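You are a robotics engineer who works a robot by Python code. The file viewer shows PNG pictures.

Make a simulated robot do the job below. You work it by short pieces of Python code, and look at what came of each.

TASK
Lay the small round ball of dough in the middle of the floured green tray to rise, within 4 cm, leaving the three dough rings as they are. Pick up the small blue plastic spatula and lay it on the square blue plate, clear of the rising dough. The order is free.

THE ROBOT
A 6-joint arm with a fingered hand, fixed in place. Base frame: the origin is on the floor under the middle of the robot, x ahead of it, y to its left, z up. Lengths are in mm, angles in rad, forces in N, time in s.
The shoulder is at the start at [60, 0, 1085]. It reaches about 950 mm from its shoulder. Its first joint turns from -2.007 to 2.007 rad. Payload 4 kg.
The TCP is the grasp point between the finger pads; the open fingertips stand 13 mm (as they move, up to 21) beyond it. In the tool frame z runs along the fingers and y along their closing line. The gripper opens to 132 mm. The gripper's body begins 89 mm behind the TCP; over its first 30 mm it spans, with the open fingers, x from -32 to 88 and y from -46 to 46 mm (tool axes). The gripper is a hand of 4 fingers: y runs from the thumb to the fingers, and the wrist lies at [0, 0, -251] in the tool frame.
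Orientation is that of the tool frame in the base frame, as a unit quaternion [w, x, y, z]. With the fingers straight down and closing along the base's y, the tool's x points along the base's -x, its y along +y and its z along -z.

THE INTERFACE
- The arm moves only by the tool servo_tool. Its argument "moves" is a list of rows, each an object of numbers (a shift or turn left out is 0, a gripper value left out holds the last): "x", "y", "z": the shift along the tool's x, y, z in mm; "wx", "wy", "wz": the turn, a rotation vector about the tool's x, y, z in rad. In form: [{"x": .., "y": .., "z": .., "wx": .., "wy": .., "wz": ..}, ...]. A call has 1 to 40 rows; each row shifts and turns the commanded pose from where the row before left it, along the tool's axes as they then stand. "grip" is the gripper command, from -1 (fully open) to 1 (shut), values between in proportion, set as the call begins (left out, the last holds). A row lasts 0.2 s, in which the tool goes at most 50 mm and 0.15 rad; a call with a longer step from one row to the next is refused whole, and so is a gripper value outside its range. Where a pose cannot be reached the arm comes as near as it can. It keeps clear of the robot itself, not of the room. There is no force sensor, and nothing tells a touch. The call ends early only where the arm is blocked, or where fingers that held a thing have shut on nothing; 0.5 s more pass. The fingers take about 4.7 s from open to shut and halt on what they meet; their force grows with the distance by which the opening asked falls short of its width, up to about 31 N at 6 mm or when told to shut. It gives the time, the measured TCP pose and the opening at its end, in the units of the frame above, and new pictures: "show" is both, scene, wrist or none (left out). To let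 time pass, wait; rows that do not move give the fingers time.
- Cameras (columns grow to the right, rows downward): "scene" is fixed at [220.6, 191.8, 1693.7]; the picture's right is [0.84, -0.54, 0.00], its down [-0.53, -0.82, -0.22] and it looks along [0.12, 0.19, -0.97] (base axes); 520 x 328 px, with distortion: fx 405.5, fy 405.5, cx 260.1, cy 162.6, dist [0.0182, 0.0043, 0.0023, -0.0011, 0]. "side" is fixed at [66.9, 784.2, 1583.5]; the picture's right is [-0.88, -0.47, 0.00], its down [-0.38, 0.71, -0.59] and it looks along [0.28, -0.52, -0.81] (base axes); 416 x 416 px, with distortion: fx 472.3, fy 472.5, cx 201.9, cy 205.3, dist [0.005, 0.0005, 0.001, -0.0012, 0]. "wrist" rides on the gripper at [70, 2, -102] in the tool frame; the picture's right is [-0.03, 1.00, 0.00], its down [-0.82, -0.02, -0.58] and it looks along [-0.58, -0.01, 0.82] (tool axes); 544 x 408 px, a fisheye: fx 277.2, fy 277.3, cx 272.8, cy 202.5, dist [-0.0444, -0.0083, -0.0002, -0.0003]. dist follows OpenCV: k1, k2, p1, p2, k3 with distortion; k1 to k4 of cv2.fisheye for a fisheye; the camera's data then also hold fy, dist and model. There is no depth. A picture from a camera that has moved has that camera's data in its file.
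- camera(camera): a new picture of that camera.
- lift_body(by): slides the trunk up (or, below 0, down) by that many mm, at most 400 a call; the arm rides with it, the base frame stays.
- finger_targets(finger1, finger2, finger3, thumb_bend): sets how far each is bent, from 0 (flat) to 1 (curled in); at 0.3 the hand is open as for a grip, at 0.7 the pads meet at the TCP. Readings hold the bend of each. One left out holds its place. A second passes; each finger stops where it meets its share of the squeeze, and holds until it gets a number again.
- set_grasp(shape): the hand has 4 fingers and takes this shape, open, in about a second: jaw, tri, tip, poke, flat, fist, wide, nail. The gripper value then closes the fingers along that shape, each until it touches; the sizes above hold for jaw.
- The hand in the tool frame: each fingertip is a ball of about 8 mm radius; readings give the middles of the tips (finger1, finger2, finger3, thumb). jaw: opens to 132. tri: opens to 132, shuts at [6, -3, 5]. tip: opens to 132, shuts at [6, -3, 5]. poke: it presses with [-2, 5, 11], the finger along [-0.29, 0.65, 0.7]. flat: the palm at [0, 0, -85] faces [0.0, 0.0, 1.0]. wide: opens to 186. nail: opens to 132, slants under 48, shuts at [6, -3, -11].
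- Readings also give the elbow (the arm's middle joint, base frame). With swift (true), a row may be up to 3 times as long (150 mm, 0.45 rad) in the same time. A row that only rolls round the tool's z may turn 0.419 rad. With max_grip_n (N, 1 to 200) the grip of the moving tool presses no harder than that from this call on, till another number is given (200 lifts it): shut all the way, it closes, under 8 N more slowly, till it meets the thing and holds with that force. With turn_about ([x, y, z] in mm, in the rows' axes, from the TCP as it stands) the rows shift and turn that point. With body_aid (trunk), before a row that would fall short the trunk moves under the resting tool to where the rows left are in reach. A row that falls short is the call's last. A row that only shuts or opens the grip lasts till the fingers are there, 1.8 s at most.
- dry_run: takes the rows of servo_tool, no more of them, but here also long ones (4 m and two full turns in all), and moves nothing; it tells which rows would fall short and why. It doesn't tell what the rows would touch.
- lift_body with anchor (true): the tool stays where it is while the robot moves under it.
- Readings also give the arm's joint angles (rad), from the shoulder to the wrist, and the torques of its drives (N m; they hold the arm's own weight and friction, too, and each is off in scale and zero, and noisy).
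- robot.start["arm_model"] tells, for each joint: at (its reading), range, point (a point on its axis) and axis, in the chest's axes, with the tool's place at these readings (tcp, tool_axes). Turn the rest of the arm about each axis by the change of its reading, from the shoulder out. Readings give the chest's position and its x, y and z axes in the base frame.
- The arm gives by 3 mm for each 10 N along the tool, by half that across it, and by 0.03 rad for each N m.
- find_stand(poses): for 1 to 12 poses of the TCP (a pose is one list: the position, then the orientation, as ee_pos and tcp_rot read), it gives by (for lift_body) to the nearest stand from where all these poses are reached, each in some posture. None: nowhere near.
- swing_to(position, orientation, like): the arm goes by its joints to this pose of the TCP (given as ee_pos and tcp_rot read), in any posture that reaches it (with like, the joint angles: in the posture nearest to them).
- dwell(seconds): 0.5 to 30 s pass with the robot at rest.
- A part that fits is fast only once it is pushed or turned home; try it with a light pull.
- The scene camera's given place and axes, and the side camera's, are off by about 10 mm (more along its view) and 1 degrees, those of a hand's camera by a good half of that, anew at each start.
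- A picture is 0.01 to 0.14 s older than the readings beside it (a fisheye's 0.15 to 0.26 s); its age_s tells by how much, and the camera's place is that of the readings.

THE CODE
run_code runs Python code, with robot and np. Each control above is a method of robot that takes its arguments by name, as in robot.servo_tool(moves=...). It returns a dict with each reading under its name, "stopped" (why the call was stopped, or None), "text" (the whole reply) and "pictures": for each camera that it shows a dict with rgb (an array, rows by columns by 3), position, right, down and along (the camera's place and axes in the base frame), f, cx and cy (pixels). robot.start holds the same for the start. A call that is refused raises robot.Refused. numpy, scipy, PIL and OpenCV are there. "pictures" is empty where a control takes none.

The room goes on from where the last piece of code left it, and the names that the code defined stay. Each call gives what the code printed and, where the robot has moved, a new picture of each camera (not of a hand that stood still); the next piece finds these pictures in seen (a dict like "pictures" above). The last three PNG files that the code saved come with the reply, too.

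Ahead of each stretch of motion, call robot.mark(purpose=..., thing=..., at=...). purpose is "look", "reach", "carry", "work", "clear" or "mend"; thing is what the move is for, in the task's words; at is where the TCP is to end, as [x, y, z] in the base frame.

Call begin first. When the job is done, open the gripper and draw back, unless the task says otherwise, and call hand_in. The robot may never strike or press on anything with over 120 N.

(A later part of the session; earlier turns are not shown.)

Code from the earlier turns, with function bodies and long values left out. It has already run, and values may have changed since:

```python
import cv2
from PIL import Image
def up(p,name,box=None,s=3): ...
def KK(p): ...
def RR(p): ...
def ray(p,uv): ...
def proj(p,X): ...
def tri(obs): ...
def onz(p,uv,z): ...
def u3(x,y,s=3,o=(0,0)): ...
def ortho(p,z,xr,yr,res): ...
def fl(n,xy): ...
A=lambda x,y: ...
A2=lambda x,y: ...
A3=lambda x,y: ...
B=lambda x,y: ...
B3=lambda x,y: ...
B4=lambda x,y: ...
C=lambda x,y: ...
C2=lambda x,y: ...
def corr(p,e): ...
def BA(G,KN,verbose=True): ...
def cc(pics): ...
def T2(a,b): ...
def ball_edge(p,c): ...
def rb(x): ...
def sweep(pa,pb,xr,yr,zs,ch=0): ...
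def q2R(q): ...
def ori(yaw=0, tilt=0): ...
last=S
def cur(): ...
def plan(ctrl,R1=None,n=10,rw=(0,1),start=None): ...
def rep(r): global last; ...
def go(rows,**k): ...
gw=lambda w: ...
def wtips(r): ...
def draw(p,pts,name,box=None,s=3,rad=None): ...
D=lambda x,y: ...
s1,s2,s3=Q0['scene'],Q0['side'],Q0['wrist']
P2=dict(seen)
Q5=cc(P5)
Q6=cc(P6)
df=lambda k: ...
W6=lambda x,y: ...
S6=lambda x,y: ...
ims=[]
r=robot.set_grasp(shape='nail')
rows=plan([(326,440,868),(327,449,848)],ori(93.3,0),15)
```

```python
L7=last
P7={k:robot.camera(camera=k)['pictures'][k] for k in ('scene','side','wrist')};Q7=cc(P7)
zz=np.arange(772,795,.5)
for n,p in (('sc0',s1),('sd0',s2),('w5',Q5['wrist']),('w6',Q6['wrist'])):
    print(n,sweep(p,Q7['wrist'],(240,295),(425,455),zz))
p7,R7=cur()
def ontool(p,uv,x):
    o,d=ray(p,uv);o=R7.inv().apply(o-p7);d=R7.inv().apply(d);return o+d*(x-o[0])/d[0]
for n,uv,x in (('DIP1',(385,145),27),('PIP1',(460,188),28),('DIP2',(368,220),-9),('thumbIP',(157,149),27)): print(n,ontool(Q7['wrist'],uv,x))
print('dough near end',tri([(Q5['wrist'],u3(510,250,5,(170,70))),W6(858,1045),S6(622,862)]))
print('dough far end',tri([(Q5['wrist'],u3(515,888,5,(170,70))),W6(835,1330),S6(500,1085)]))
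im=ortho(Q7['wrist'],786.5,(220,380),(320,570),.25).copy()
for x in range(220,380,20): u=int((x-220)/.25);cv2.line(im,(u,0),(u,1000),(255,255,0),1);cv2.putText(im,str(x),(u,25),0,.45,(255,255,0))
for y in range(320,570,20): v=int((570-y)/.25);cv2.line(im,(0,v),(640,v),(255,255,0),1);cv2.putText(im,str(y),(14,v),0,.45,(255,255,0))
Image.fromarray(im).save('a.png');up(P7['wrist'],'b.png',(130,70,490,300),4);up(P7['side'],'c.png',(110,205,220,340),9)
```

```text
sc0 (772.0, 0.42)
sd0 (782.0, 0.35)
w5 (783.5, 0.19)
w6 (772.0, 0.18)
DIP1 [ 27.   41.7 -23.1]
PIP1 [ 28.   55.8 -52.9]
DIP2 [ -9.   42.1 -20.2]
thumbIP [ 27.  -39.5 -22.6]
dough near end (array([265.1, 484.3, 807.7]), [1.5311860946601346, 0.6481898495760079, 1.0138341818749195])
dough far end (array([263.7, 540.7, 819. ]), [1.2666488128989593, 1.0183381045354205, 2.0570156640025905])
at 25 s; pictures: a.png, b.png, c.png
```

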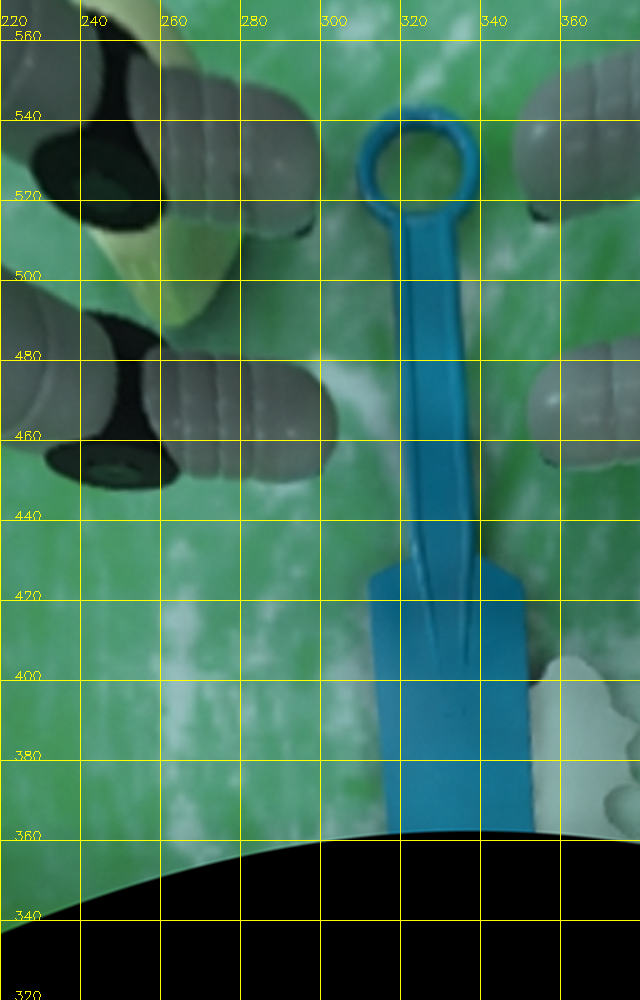

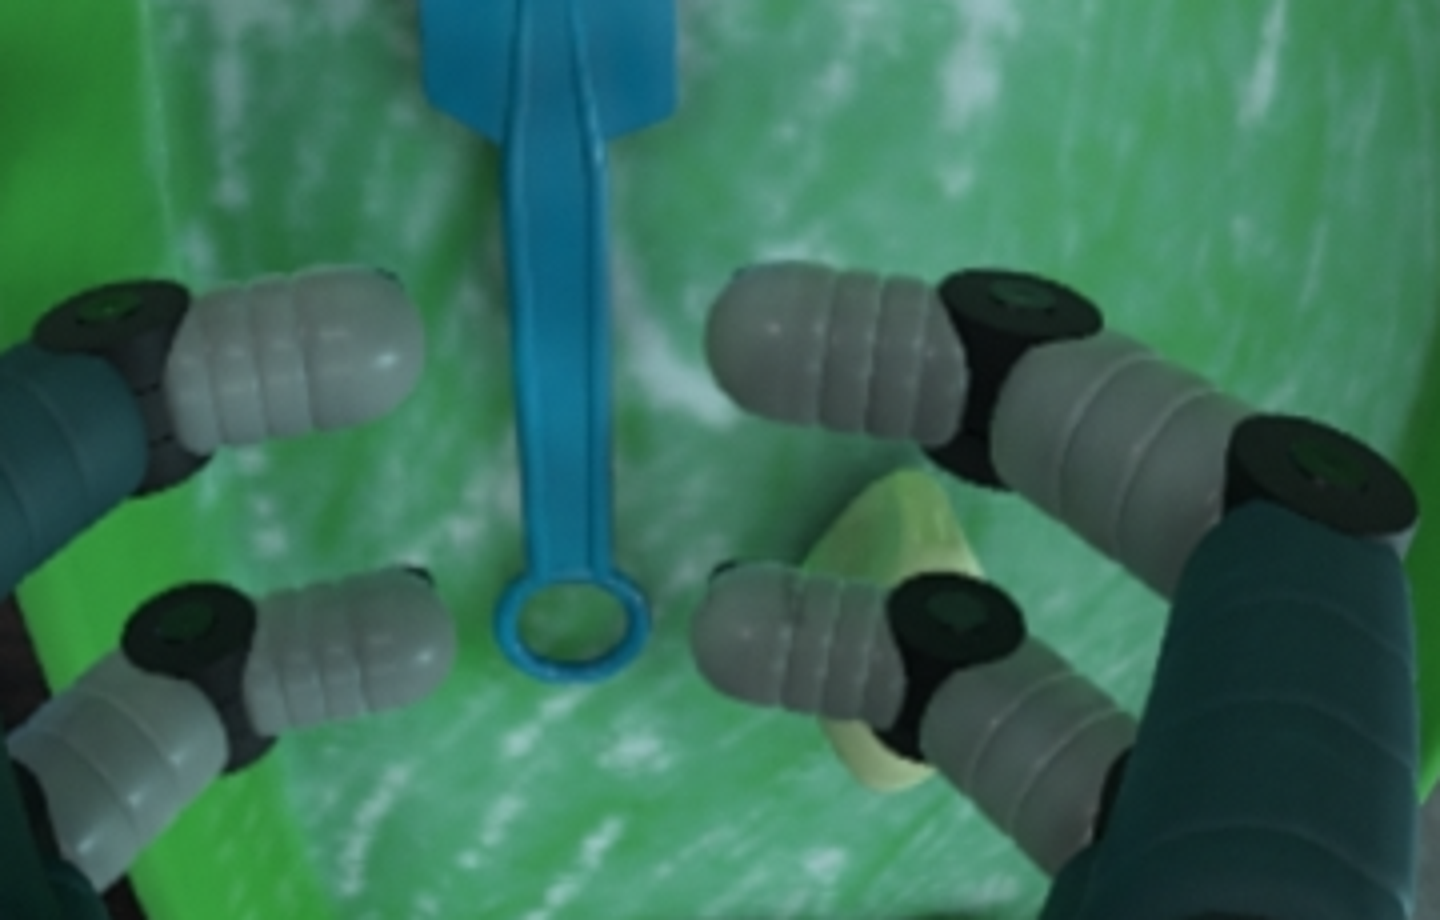

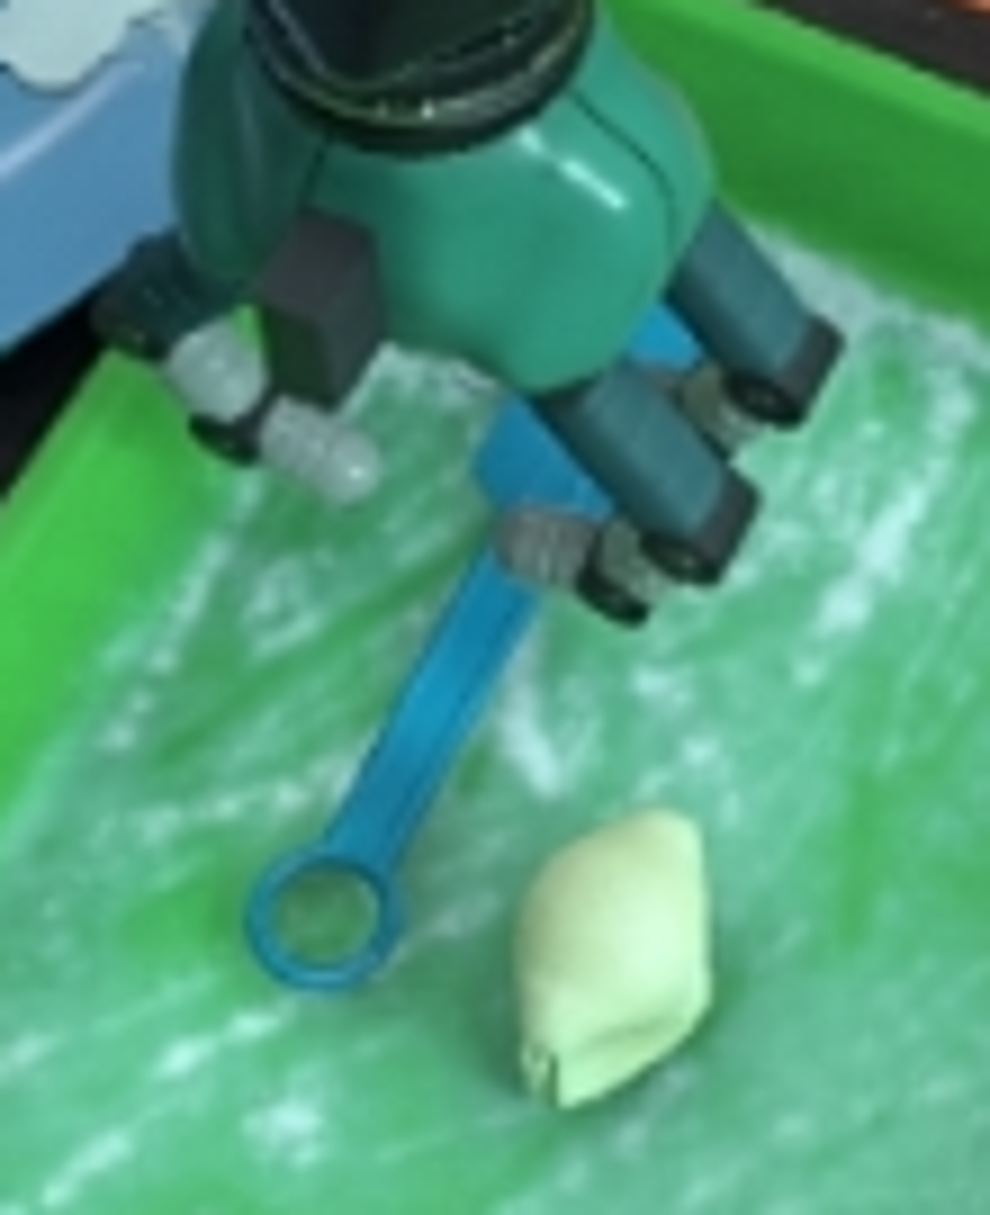

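```python
robot.mark(purpose='reach',thing='small blue plastic spatula',at=[328.7,459.5,780.5])
go(plan([(328.7,459.5,815),(328.7,459.5,780.5)],ori(93.3,0),9));
```

```text
stopped None pos [327.7, 459.1, 780.7] rot [0.0, 0.729, -0.685, -0.002] w 25.8 
 tips [[18.3, 21.0, -11.6], [-17.5, 21.3, -10.9], [-18.0, -21.0, -11.6], [17.8, -21.3, -10.5]] 
 q [-1.04, 0.983, 0.0, 1.616, 0.007, 0.541, -2.169] tq [0.01, -21.98, -0.06, -3.95, 0.12, -0.05, -0.01]
at 27 s; pictures: scene, wrist, side
```

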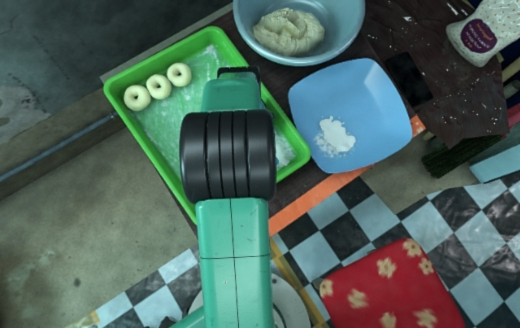

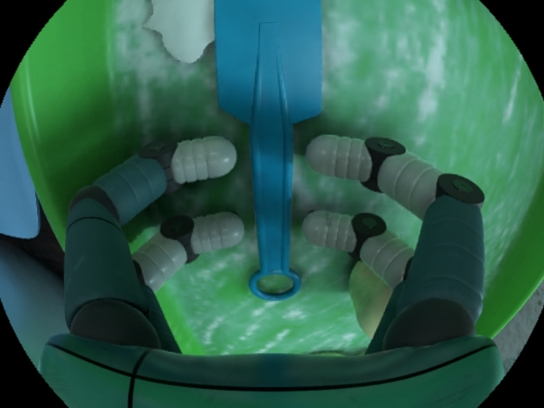

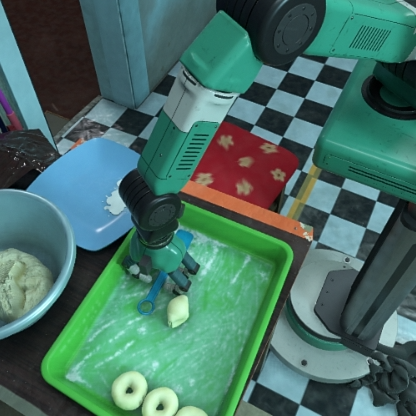

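```python
L8=last
P8={k:robot.camera(camera=k)['pictures'][k] for k in ('side','wrist')};Q8=cc(P8)
def hp(a,s1_=1.5,s2_=10):
    a=a[...,0].astype(np.float32);a=np.log(a+20);return cv2.GaussianBlur(a,(0,0),s1_)-cv2.GaussianBlur(a,(0,0),s2_)
def match(pa,pb,c,z=783,h=10,m=5):
    a=hp(ortho(pa,z,(c[0]-h,c[0]+h),(c[1]-h,c[1]+h),.25),2,16);b=hp(ortho(pb,z,(c[0]-h-m,c[0]+h+m),(c[1]-h-m,c[1]+h+m),.25),2,16)
    r=cv2.matchTemplate(b,a,cv2.TM_CCOEFF_NORMED);_,v,_,l=cv2.minMaxLoc(r)
    dx,dy=l[0]*.25-m,-(l[1]*.25-m)
    return round(v,2),(dx,dy),tri([(pa,proj(pa,[*c,z])[0]),(pb,proj(pb,[c[0]+dx,c[1]+dy,z])[0])])[0]
for c in [(263,420),(263,405),(285,410),(298,420),(297,405),(370,425),(380,415),(305,515),(350,520),(325,556)]:
    print(c,match(Q8['wrist'],Q7['wrist'],c),match(Q8['wrist'],Q6['wrist'],c),match(Q8['wrist'],s2,c))
up(P8['wrist'],'a.png',(140,70,420,310),5)
```

```text
(263, 420) (0.99, (1.0, -0.75), array([265.4, 418.9, 786.7])) (0.43, (3.0, -2.75), array([266.9, 417.3, 788.1])) (0.98, (-0.75, -1.75), array([262.6, 419.2, 783.5]))
(263, 405) (0.98, (0.75, -0.5), array([264.6, 404.5, 785.4])) (0.51, (1.0, -1.25), array([263.9, 404.3, 783.8])) (0.97, (-0.75, -1.5), array([262.6, 404.3, 783.2]))
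(285, 410) (0.97, (0.5, -0.75), array([286. , 409.3, 785.2])) (0.93, (0.25, -0.25), array([285.2, 409.8, 783.3])) (0.95, (-1.25, -1.5), array([284.3, 409.3, 783. ]))
(298, 420) (0.64, (0.25, -1.25), array([298.9, 418.7, 786.1])) (0.63, (0.0, -0.5), array([297.9, 420. , 782.2])) (0.65, (-1.75, -2.25), array([297.1, 419. , 783.6]))
(297, 405) (0.94, (0.25, -0.5), array([297.4, 404.7, 783.9])) (0.95, (0.0, -0.25), array([296.9, 405. , 782.5])) (0.93, (-1.5, -1.5), array([296.2, 404.3, 782.8]))
(370, 425) (0.59, (-1.5, -2.5), array([364.1, 419.6, 800.2])) (0.46, (-1.0, -0.5), array([368. , 423.4, 787.7])) (0.62, (-3.25, -3.0), array([366.8, 423.7, 787.2]))
(380, 415) (0.91, (-1.0, -0.75), array([377.1, 413.5, 789.4])) (0.5, (4.25, 5.0), array([379.3, 415.7, 790.2])) (0.91, (-2.5, -1.75), array([377.4, 414.5, 786.2]))
(305, 515) (0.73, (0.5, -3.0), array([306.7, 506.7, 790.4])) (0.88, (-0.5, -1.5), array([305.1, 512.5, 784.9])) (0.76, (-2.25, -3.25), array([303.9, 512.7, 784.3]))
(350, 520) (0.61, (-2.0, -4.75), array([347.3, 506.3, 794.9])) (0.82, (-1.0, -1.5), array([348.9, 515.6, 786.8])) (0.88, (-2.75, -3.75), array([348.1, 517. , 785. ]))
(325, 556) (0.88, (-0.25, -5.0), array([325.2, 542.5, 792. ])) (0.87, (-0.25, -3.25), array([324.9, 547.8, 788.3])) (0.5, (-2.0, -4.0), array([323.8, 552.7, 784.7]))
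at 27 s; pictures: a.png
```

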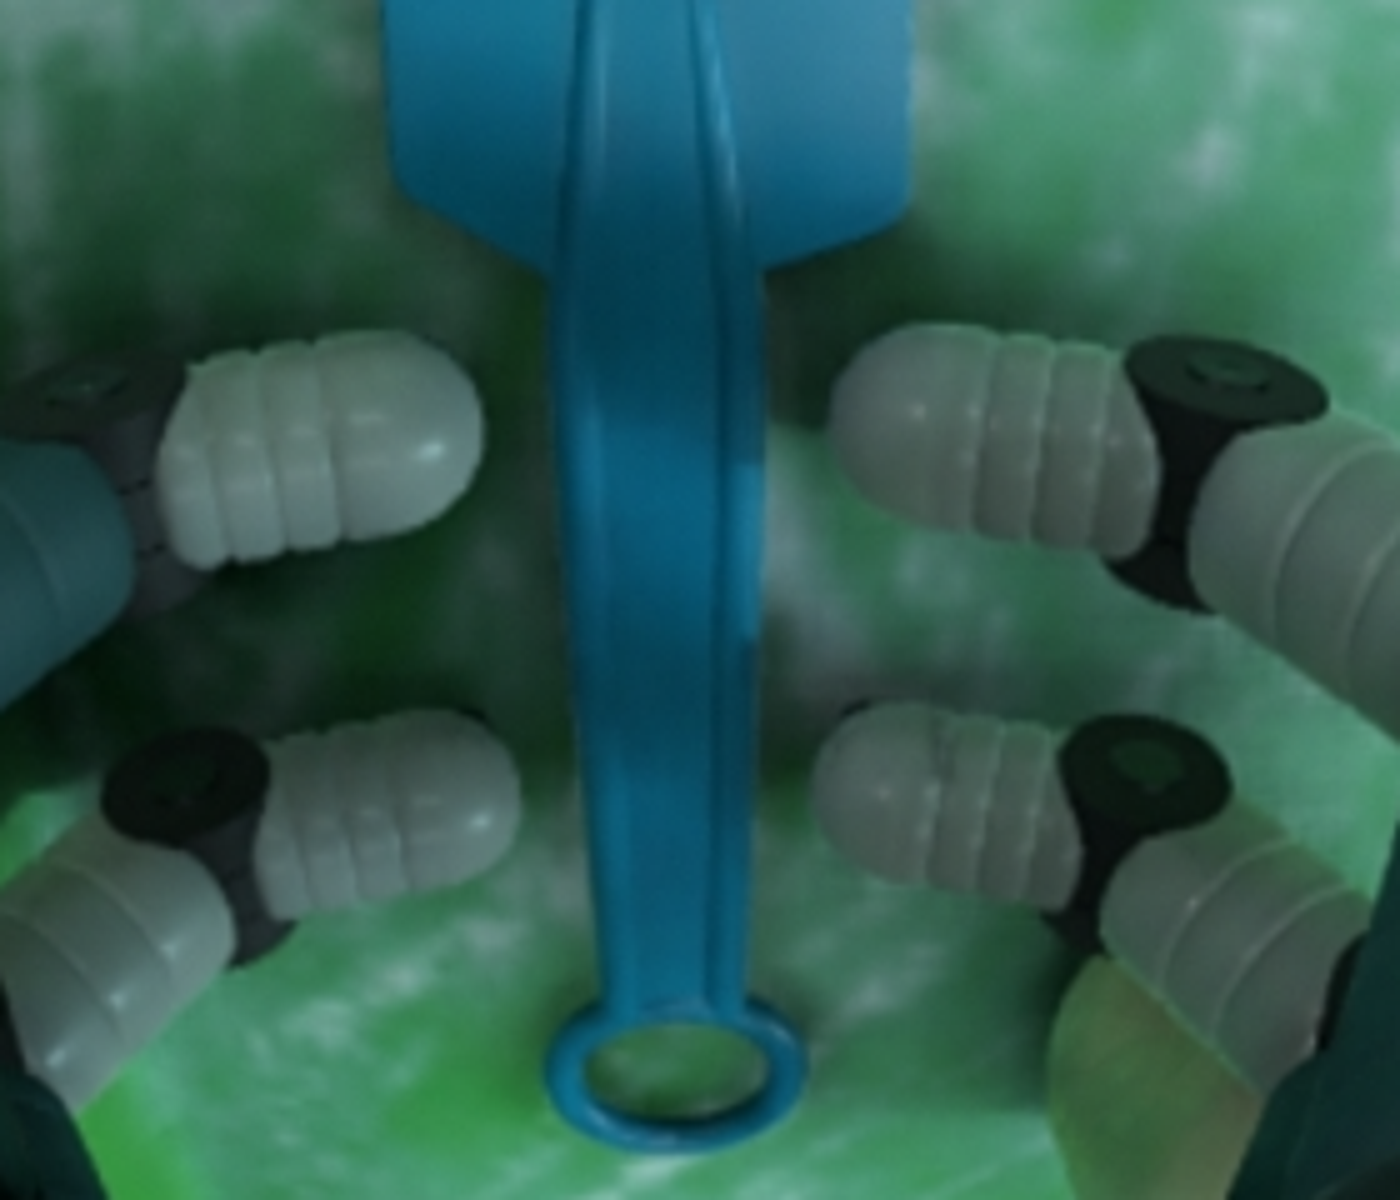

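```python
go([{'z':1.2},{},{}],grip=1,max_grip_n=5);
r=robot.camera(camera='wrist');up(r['pictures']['wrist'],'a.png',(140,70,420,310),4)
```

```text
stopped None pos [329.7, 460.9, 780.0] rot [0.0, 0.729, -0.685, -0.002] w 14.4 
 tips [[18.3, 13.3, -11.6], [-18.4, 14.2, -12.7], [-18.6, -13.8, -10.8], [18.3, -14.5, -9.8]] 
 q [-1.04, 0.986, 0.0, 1.613, 0.007, 0.543, -2.169] tq [-0.04, -21.77, -0.13, -4.07, 0.1, -0.05, -0.04]
at 29 s; pictures: scene, wrist, side, a.png
```

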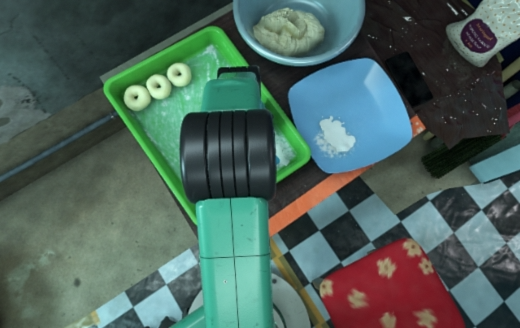

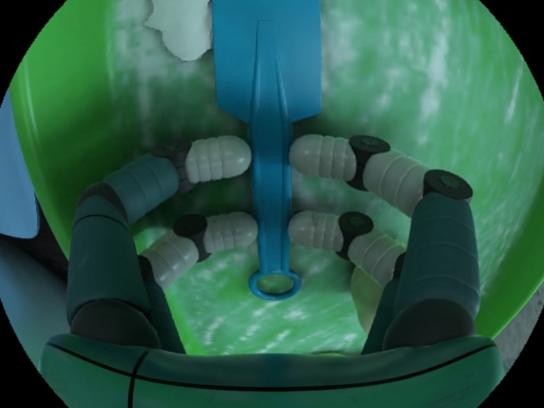

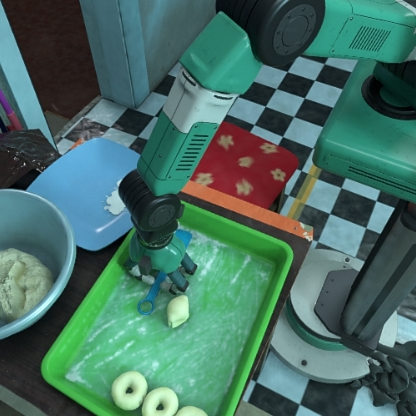

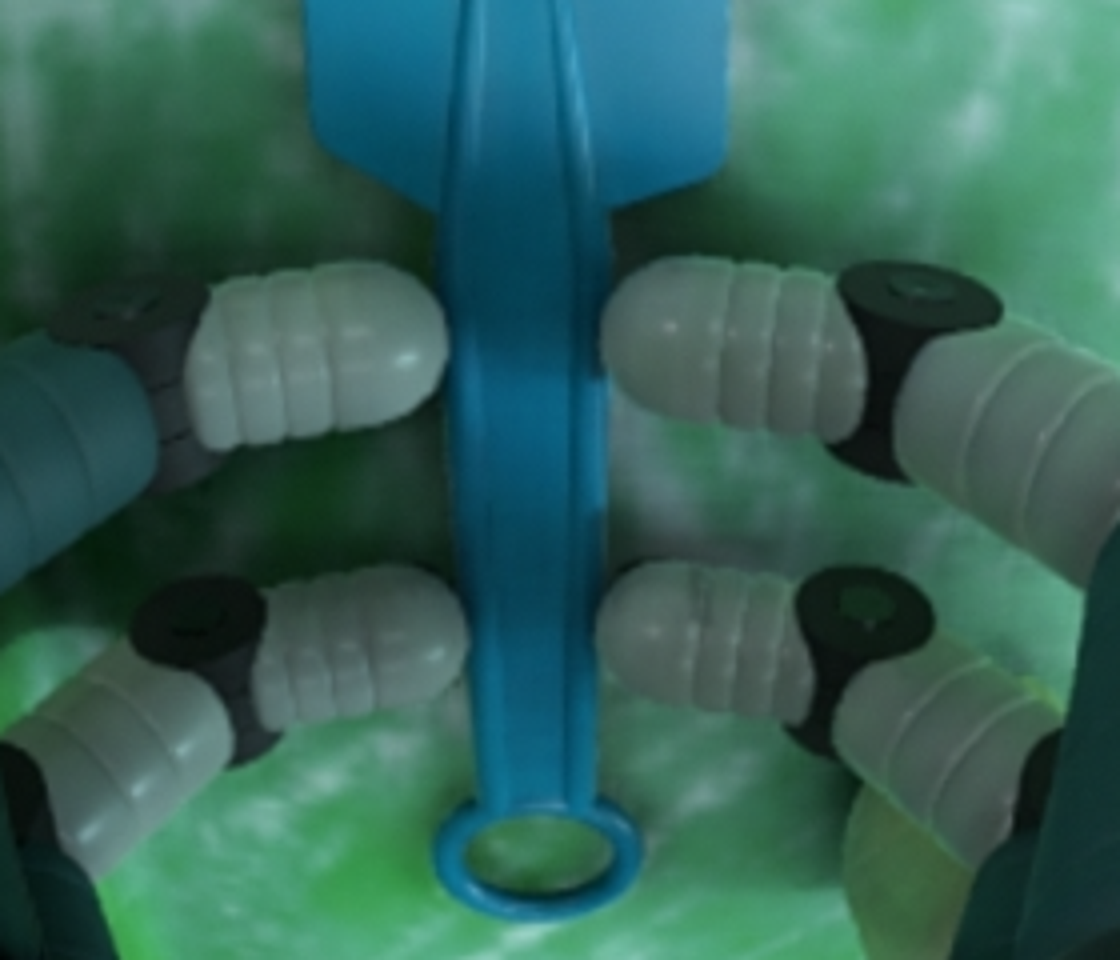

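```python
L9=last
robot.mark(purpose='carry',thing='small blue plastic spatula',at=[562,365,790])
go([{'z':-4},{'z':-8},{'z':-8},{'z':-8}]);
r=robot.camera(camera='wrist');up(r['pictures']['wrist'],'a.png',(140,70,420,310),4)
```

```text
stopped None pos [329.1, 459.8, 807.8] rot [0.0, 0.729, -0.685, -0.002] w 13.0 
 tips [[18.4, 12.6, -11.0], [-18.4, 14.2, -12.7], [-18.6, -13.8, -10.8], [17.8, -14.8, -11.4]] 
 q [-1.042, 0.93, 0.0, 1.623, 0.005, 0.586, -2.168] tq [0.09, -23.01, -0.14, -4.66, 0.12, 0.08, -0.05]
at 30 s; pictures: scene, wrist, side, a.png
```

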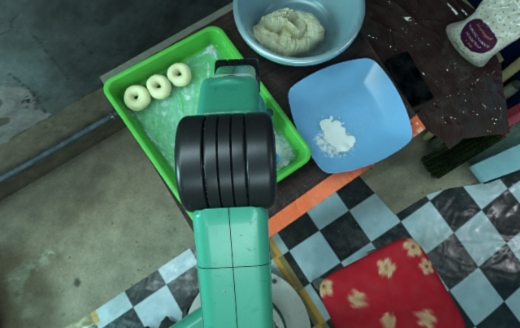

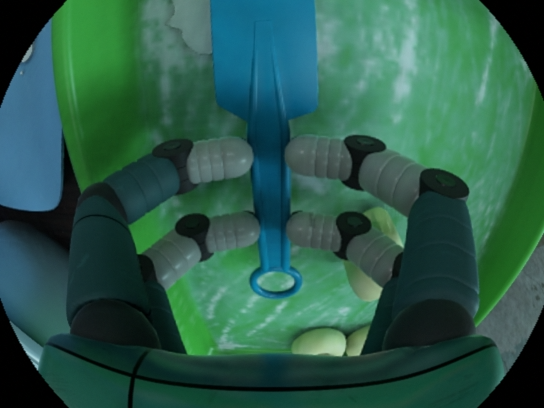

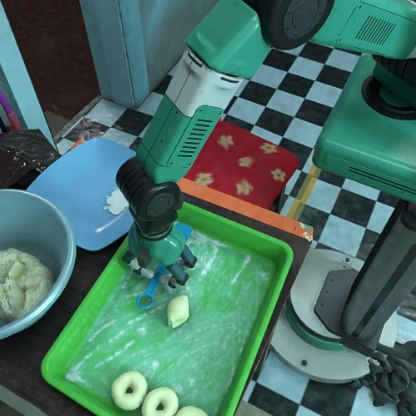

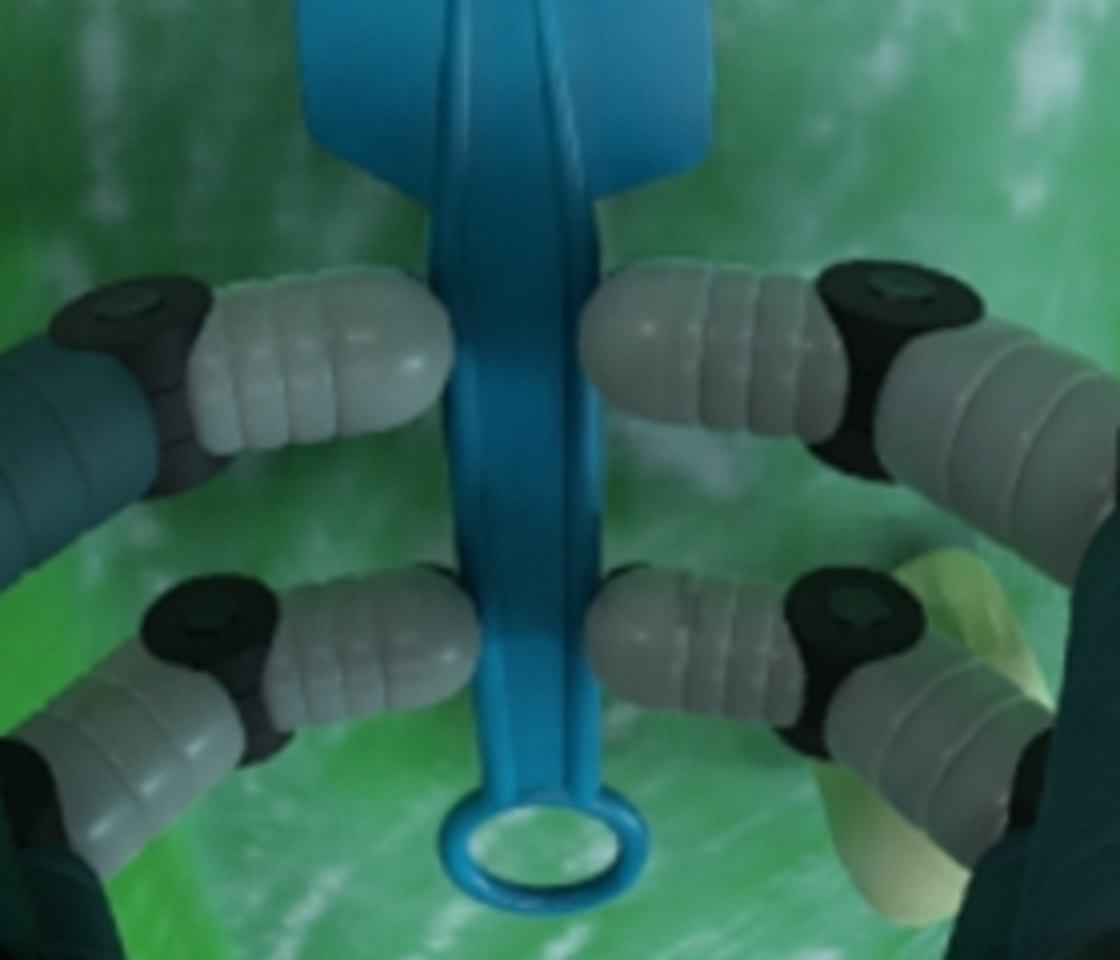

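```python
P10=dict(seen);Q10=cc(P10);Q2=cc(P2)
im=ortho(Q10['scene'],811,(390,710),(200,510),.5).astype(int)
m=((im[...,2]>130)&(im[...,2]-im[...,1]>18)).astype(np.uint8)
cn=max(cv2.findContours(m,cv2.RETR_EXTERNAL,cv2.CHAIN_APPROX_NONE)[0],key=cv2.contourArea);M=cv2.moments(cv2.convexHull(cn))
pc=np.array([390+.5*M['m10']/M['m00'],510-.5*M['m01']/M['m00']]);print(pc)
pp=np.c_[390+.5*cn[:,0,0],510-.5*cn[:,0,1]]-pc;zc=pp[:,0]+1j*pp[:,1];ang=np.angle(-(zc**4).sum())/4;print(np.degrees(ang))
U=np.array([[np.cos(ang),np.sin(ang)],[-np.sin(ang),np.cos(ang)]]);print(np.abs(pp@U.T).max(0))
for c in [(450,320),(450,345),(455,305),(462,330),(462,350),(465,295),(475,285),(485,284),(500,280)]:
    for pb in (s2,s1):
        v,_,Xp=match(s3,pb,c,z=790,h=8,m=5)
        if v>.7: print(c,v,U@(Xp[:2]-pc),round(Xp[2],1))
```

```text
[545.9 353.5]
-12.267752538755989
[126.4 126.4]
(450, 320) 0.81 [-86.4 -52.9] 789.9
(450, 320) 0.95 [-86.7 -53.4] 790.7
(450, 345) 0.88 [-92.2 -29.6] 791.8
(450, 345) 0.97 [-92.1 -29.8] 792.0
(455, 305) 0.81 [-78.7 -66.6] 789.6
(455, 305) 0.94 [-78.6 -66.8] 790.0
(462, 330) 0.78 [-77.3 -40. ] 787.3
(462, 330) 0.95 [-77.  -39.9] 787.4
(462, 350) 0.79 [-81.  -19.5] 786.3
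(462, 350) 0.81 [-81.1 -19.3] 785.6
(465, 295) 0.84 [-66.6 -73.8] 788.3
(465, 295) 0.95 [-66.6 -73.8] 787.6
(475, 285) 0.75 [-54.4 -81.3] 788.2
(475, 285) 0.74 [-54.6 -81.5] 787.4
(485, 284) 0.82 [-44.5 -80.4] 788.7
(485, 284) 0.78 [-44.8 -81. ] 790.9
(500, 280) 0.86 [-28.8 -80.8] 787.1
(500, 280) 0.87 [-28.1 -79.5] 782.8
at 30 s; pictures: none, as the robot has not moved
```

```python
tg=(552,365,789)
rows=plan([(329,460,890),(350,400,890),(552,350,895),(552,365,840),tg],ori(110,0),20,rw=(.15,.85))
for p,R in plan.path:
    e=p+R.apply([-69,0,0]);b=p+R.apply([109,0,0]);print(p,b[:2],round(np.linalg.norm(e[:2]-[574,607])-15-148))
d=robot.dry_run(moves=rows);print(d['text'])
if 'every row is in reach' in d['text']:
    robot.mark(purpose='carry',thing='small blue plastic spatula',at=list(tg))
    go(rows)
    r=robot.camera(camera='wrist');up(r['pictures']['wrist'],'a.png',(140,70,420,310),4)
    r=robot.camera(camera='side');up(r['pictures']['side'],'b.png',(20,120,180,260),7)
```

```text
[329.1 459.8 810.3] [335.9 351. ] 98
[329.2 459.5 817.3] [336.  350.7] 98
[330.  458.1 828.3] [336.8 349.3] 98
[332.7 454.3 842.1] [339.5 345.5] 97
[339.9 446.9 856.3] [346.9 338.1] 92
[352.9 436.3 867.6] [362.6 327.8] 86
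[370.4 424.8 874.8] [383.1 316.5] 77
[391.  413.5 878.7] [406.7 305.6] 67
[413.3 402.8 880. ] [432.3 295.5] 57
[436.7 393.  879.1] [458.9 286.3] 48
[460.3 384.3 876.1] [485.8 278.4] 40
[483.3 376.9 870.9] [512.  271.8] 33
[505.1 371.  863.2] [536.8 266.7] 29
[524.2 366.8 852.6] [558.7 263.4] 26
[538.9 364.5 839.1] [575.9 262. ] 24
[547.6 364.  823.7] [584.9 261.6] 22
[551.1 364.4 809.5] [588.3 262. ] 21
[551.9 364.8 798.5] [589.2 262.4] 20
[552.  365.  791.5] [589.3 262.6] 20
[552. 365. 789.] [589.3 262.6] 20
every row is in reach
fingertips at the last pose, as now bent (base frame): [[545.0, 343.0, 800.0], [532.0, 377.0, 801.0], [558.0, 387.0, 800.0], [571.0, 353.0, 801.0]]
stopped None pos [551.9, 366.7, 789.1] rot [0.003, 0.819, -0.573, 0.001] w 12.2 
 tips [[18.4, 12.6, -11.0], [-18.2, 13.9, -10.8], [-18.6, -13.8, -10.8], [17.5, -15.0, -10.9]] 
 q [-0.641, 1.129, 0.0, 1.192, -0.005, 0.826, -2.847] tq [0.25, -24.12, 0.0, -5.28, 0.08, 0.01, -0.01]
at 35 s; pictures: scene, wrist, side, a.png, b.png
```

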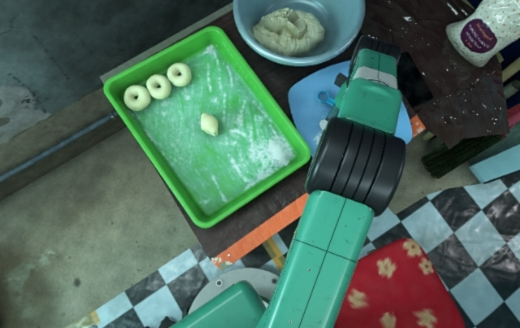

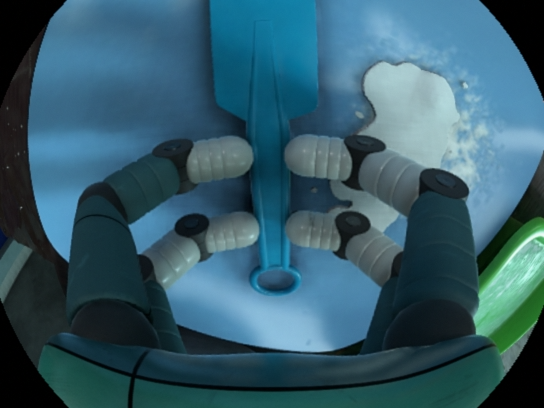

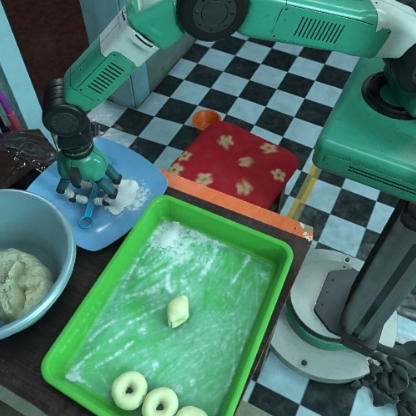

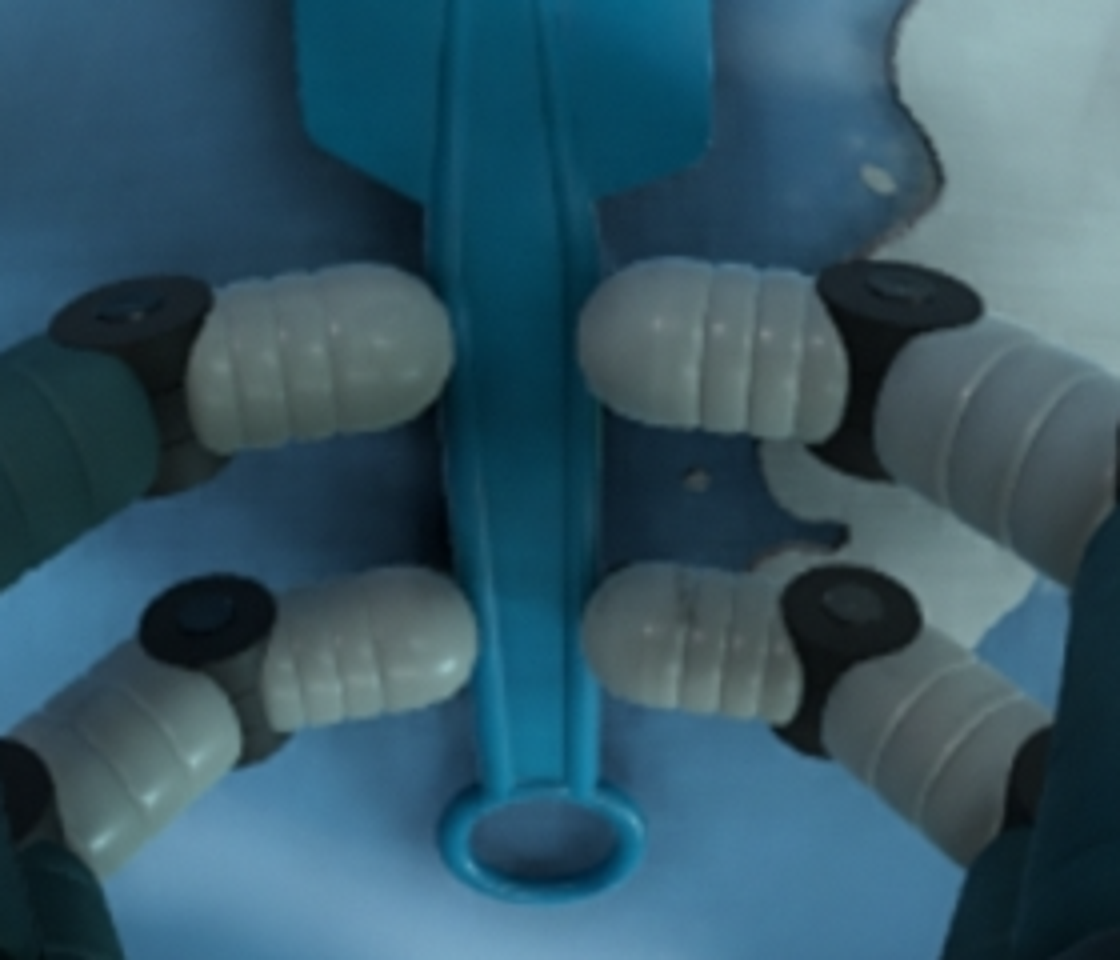

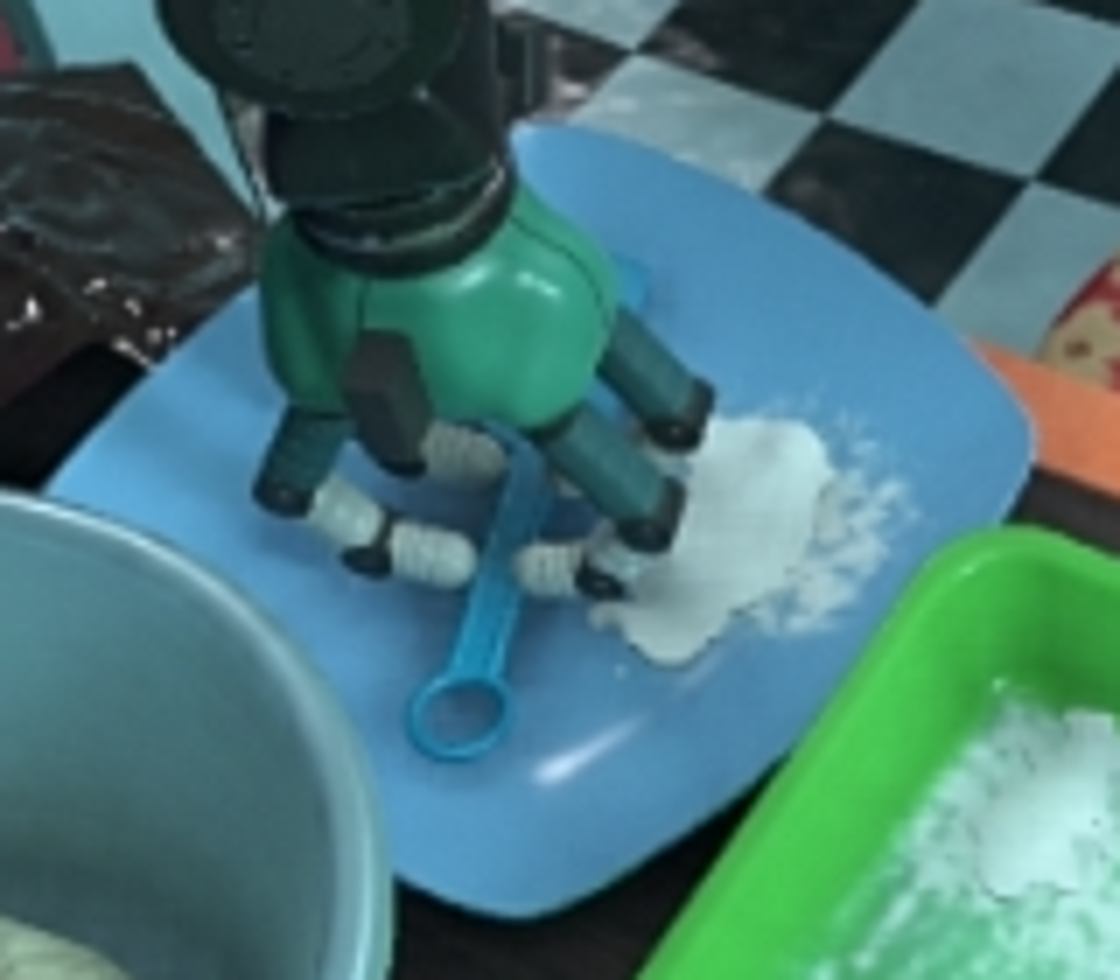

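```python
robot.mark(purpose='clear',thing='small blue plastic spatula',at=[552,366,788])
go([{'z':.8},{}],grip=gw(32));
P11={k:robot.camera(camera=k)['pictures'][k] for k in ('scene','side','wrist')};Q11=cc(P11)
def grid(p,z,xr,yr,res,st):
    im=ortho(p,z,xr,yr,res).copy();H,W=im.shape[:2]
    for x in range(xr[0],xr[1],st): u=int((x-xr[0])/res);cv2.line(im,(u,0),(u,H),(255,255,0),1);cv2.putText(im,str(x),(u,25),0,.45,(255,0,0))
    for y in range(yr[0],yr[1],st): v=int((yr[1]-y)/res);cv2.line(im,(0,v),(W,v),(255,255,0),1);cv2.putText(im,str(y),(14,v),0,.45,(255,0,0))
    return im
Image.fromarray(np.hstack([grid(p,805,(215,315),(465,565),.2,10) for p in (Q11['scene'],Q11['side'],Q5['wrist'])])).save('a.png')
```

```text
stopped None pos [551.7, 365.4, 788.0] rot [0.002, 0.819, -0.573, 0.0] w 31.4 
 tips [[18.1, 24.1, -11.2], [-18.2, 23.8, -11.2], [-18.0, -23.7, -10.5], [18.2, -23.8, -11.4]] 
 q [-0.639, 1.131, 0.0, 1.192, 0.0, 0.824, -2.852] tq [-0.02, -25.13, -0.01, -5.59, 0.09, -0.03, -0.01]
at 36 s; pictures: scene, wrist, side, a.png
```

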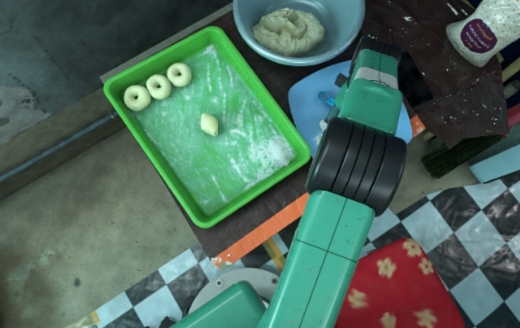

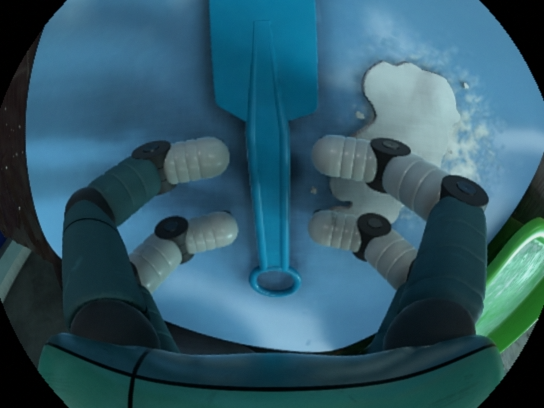

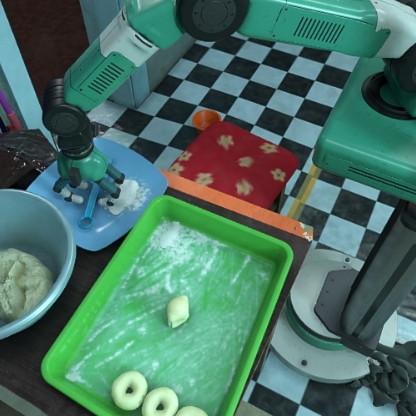

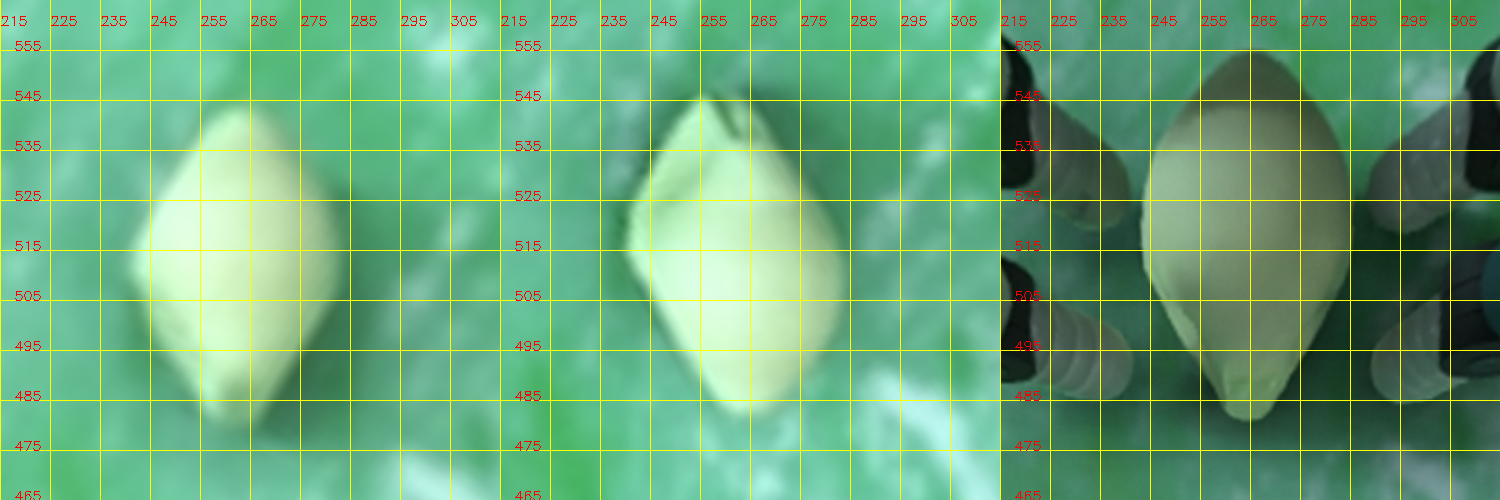

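```python
robot.mark(purpose='clear',thing='small blue plastic spatula',at=[540,362,885])
go(plan([(552,365.5,860),(540,362,885)],ori(105,0),7,rw=(.5,1)))
robot.mark(purpose='mend',thing='small round ball of dough',at=[281.5,512.5,809])
rep(robot.set_grasp(shape='jaw'))
rows=plan([(400,350,915),(281.5,470,915),(281.5,512.5,885),(281.5,512.5,852)],ori(0,0),19)
for p,R in plan.path:
    T=p+R.apply([[35,82,0],[35,-82,0],[-35,82,0],[-35,-82,0]]);print(p,round(np.linalg.norm(T[:,:2]-[574,607],axis=1).min()-148))
d=robot.dry_run(moves=rows);print(d['text'])
if 'every row is in reach' in d['text']: go(rows,grip=gw(76))
```

```text
stopped None pos [540.0, 361.1, 883.6] rot [-0.001, 0.793, -0.609, 0.002] w 31.5 
 tips [[18.1, 24.1, -11.2], [-18.2, 23.8, -11.2], [-18.0, -23.7, -10.5], [18.2, -23.8, -11.4]] 
 q [-0.646, 0.941, 0.0, 1.269, 0.0, 0.93, -2.756] tq [-0.19, -23.37, -0.01, -5.89, 0.1, 0.01, 0.0]
stopped None pos [540.0, 361.2, 883.4] rot [0.0, 0.793, -0.609, 0.001] w 128.3 
 tips [[17.3, 72.5, 6.9], [-18.7, 73.4, 6.2], [-18.1, -72.3, 6.2], [18.5, -73.3, 6.4]] 
 q [-0.646, 0.941, 0.0, 1.267, 0.0, 0.93, -2.756] tq [0.0, -23.92, -0.12, -5.96, 0.11, 0.0, -0.03]
[537.3 361.  884. ] 47
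[529.7 360.6 885.7] 50
[517.7 360.6 888.2] 53
[501.9 361.6 891.3] 58
[482.9 364.3 894.6] 64
[461.6 369.1 897.9] 71
[438.7 376.4 900.9] 78
[415.1 386.2 903.2] 87
[391.6 398.5 904.7] 96
[368.8 412.8 905. ] 105
[347.5 428.7 904.1] 115
[328.3 445.5 901.8] 122
[311.7 462.7 897.7] 123
[298.4 479.2 891.6] 122
[288.8 493.9 883.3] 121
[283.5 505.  872.9] 118
[281.7 510.8 862.4] 114
[281.5 512.4 854.7] 111
[281.5 512.5 852. ] 110
every row is in reach
fingertips at the last pose, as now bent (base frame): [[263.0, 586.0, 848.0], [299.0, 586.0, 849.0], [299.0, 440.0, 848.0], [262.0, 440.0, 848.0]]
stopped None pos [280.9, 511.4, 853.2] rot [0.002, 0.001, 1.0, 0.0] w 75.3 
 tips [[18.1, 46.3, 4.9], [-18.5, 45.2, 5.2], [-18.2, -46.6, 5.3], [18.5, -46.2, 5.0]] 
 q [-1.166, 0.892, 0.0, 1.504, -0.005, 0.744, -0.398] tq [0.12, -22.07, -0.17, -5.52, 0.21, 0.08, -0.01]
at 43 s; pictures: scene, wrist, side
```

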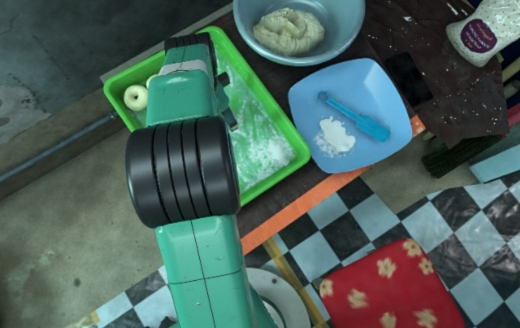

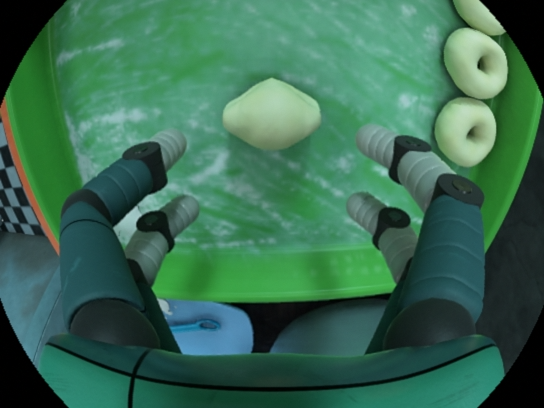

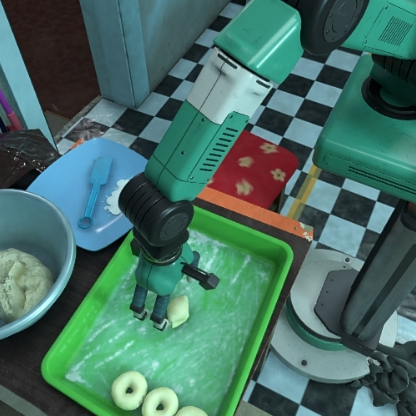

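```python
P12={k:robot.camera(camera=k)['pictures'][k] for k in ('side','wrist')};Q12=cc(P12)
Image.fromarray(grid(Q12['wrist'],806,(215,315),(465,565),.125,10)).save('a.png')
draw(Q12['wrist'],np.array([*wtips(last),[263.5,482,805],[263.5,543,805],[263.5,482,795],[263.5,543,795],[263.5,482,815],[263.5,543,815]]),'b.png',(140,50,410,240),5,[8]*4+[0]*6)
```

```text
at 43 s; pictures: a.png, b.png
```

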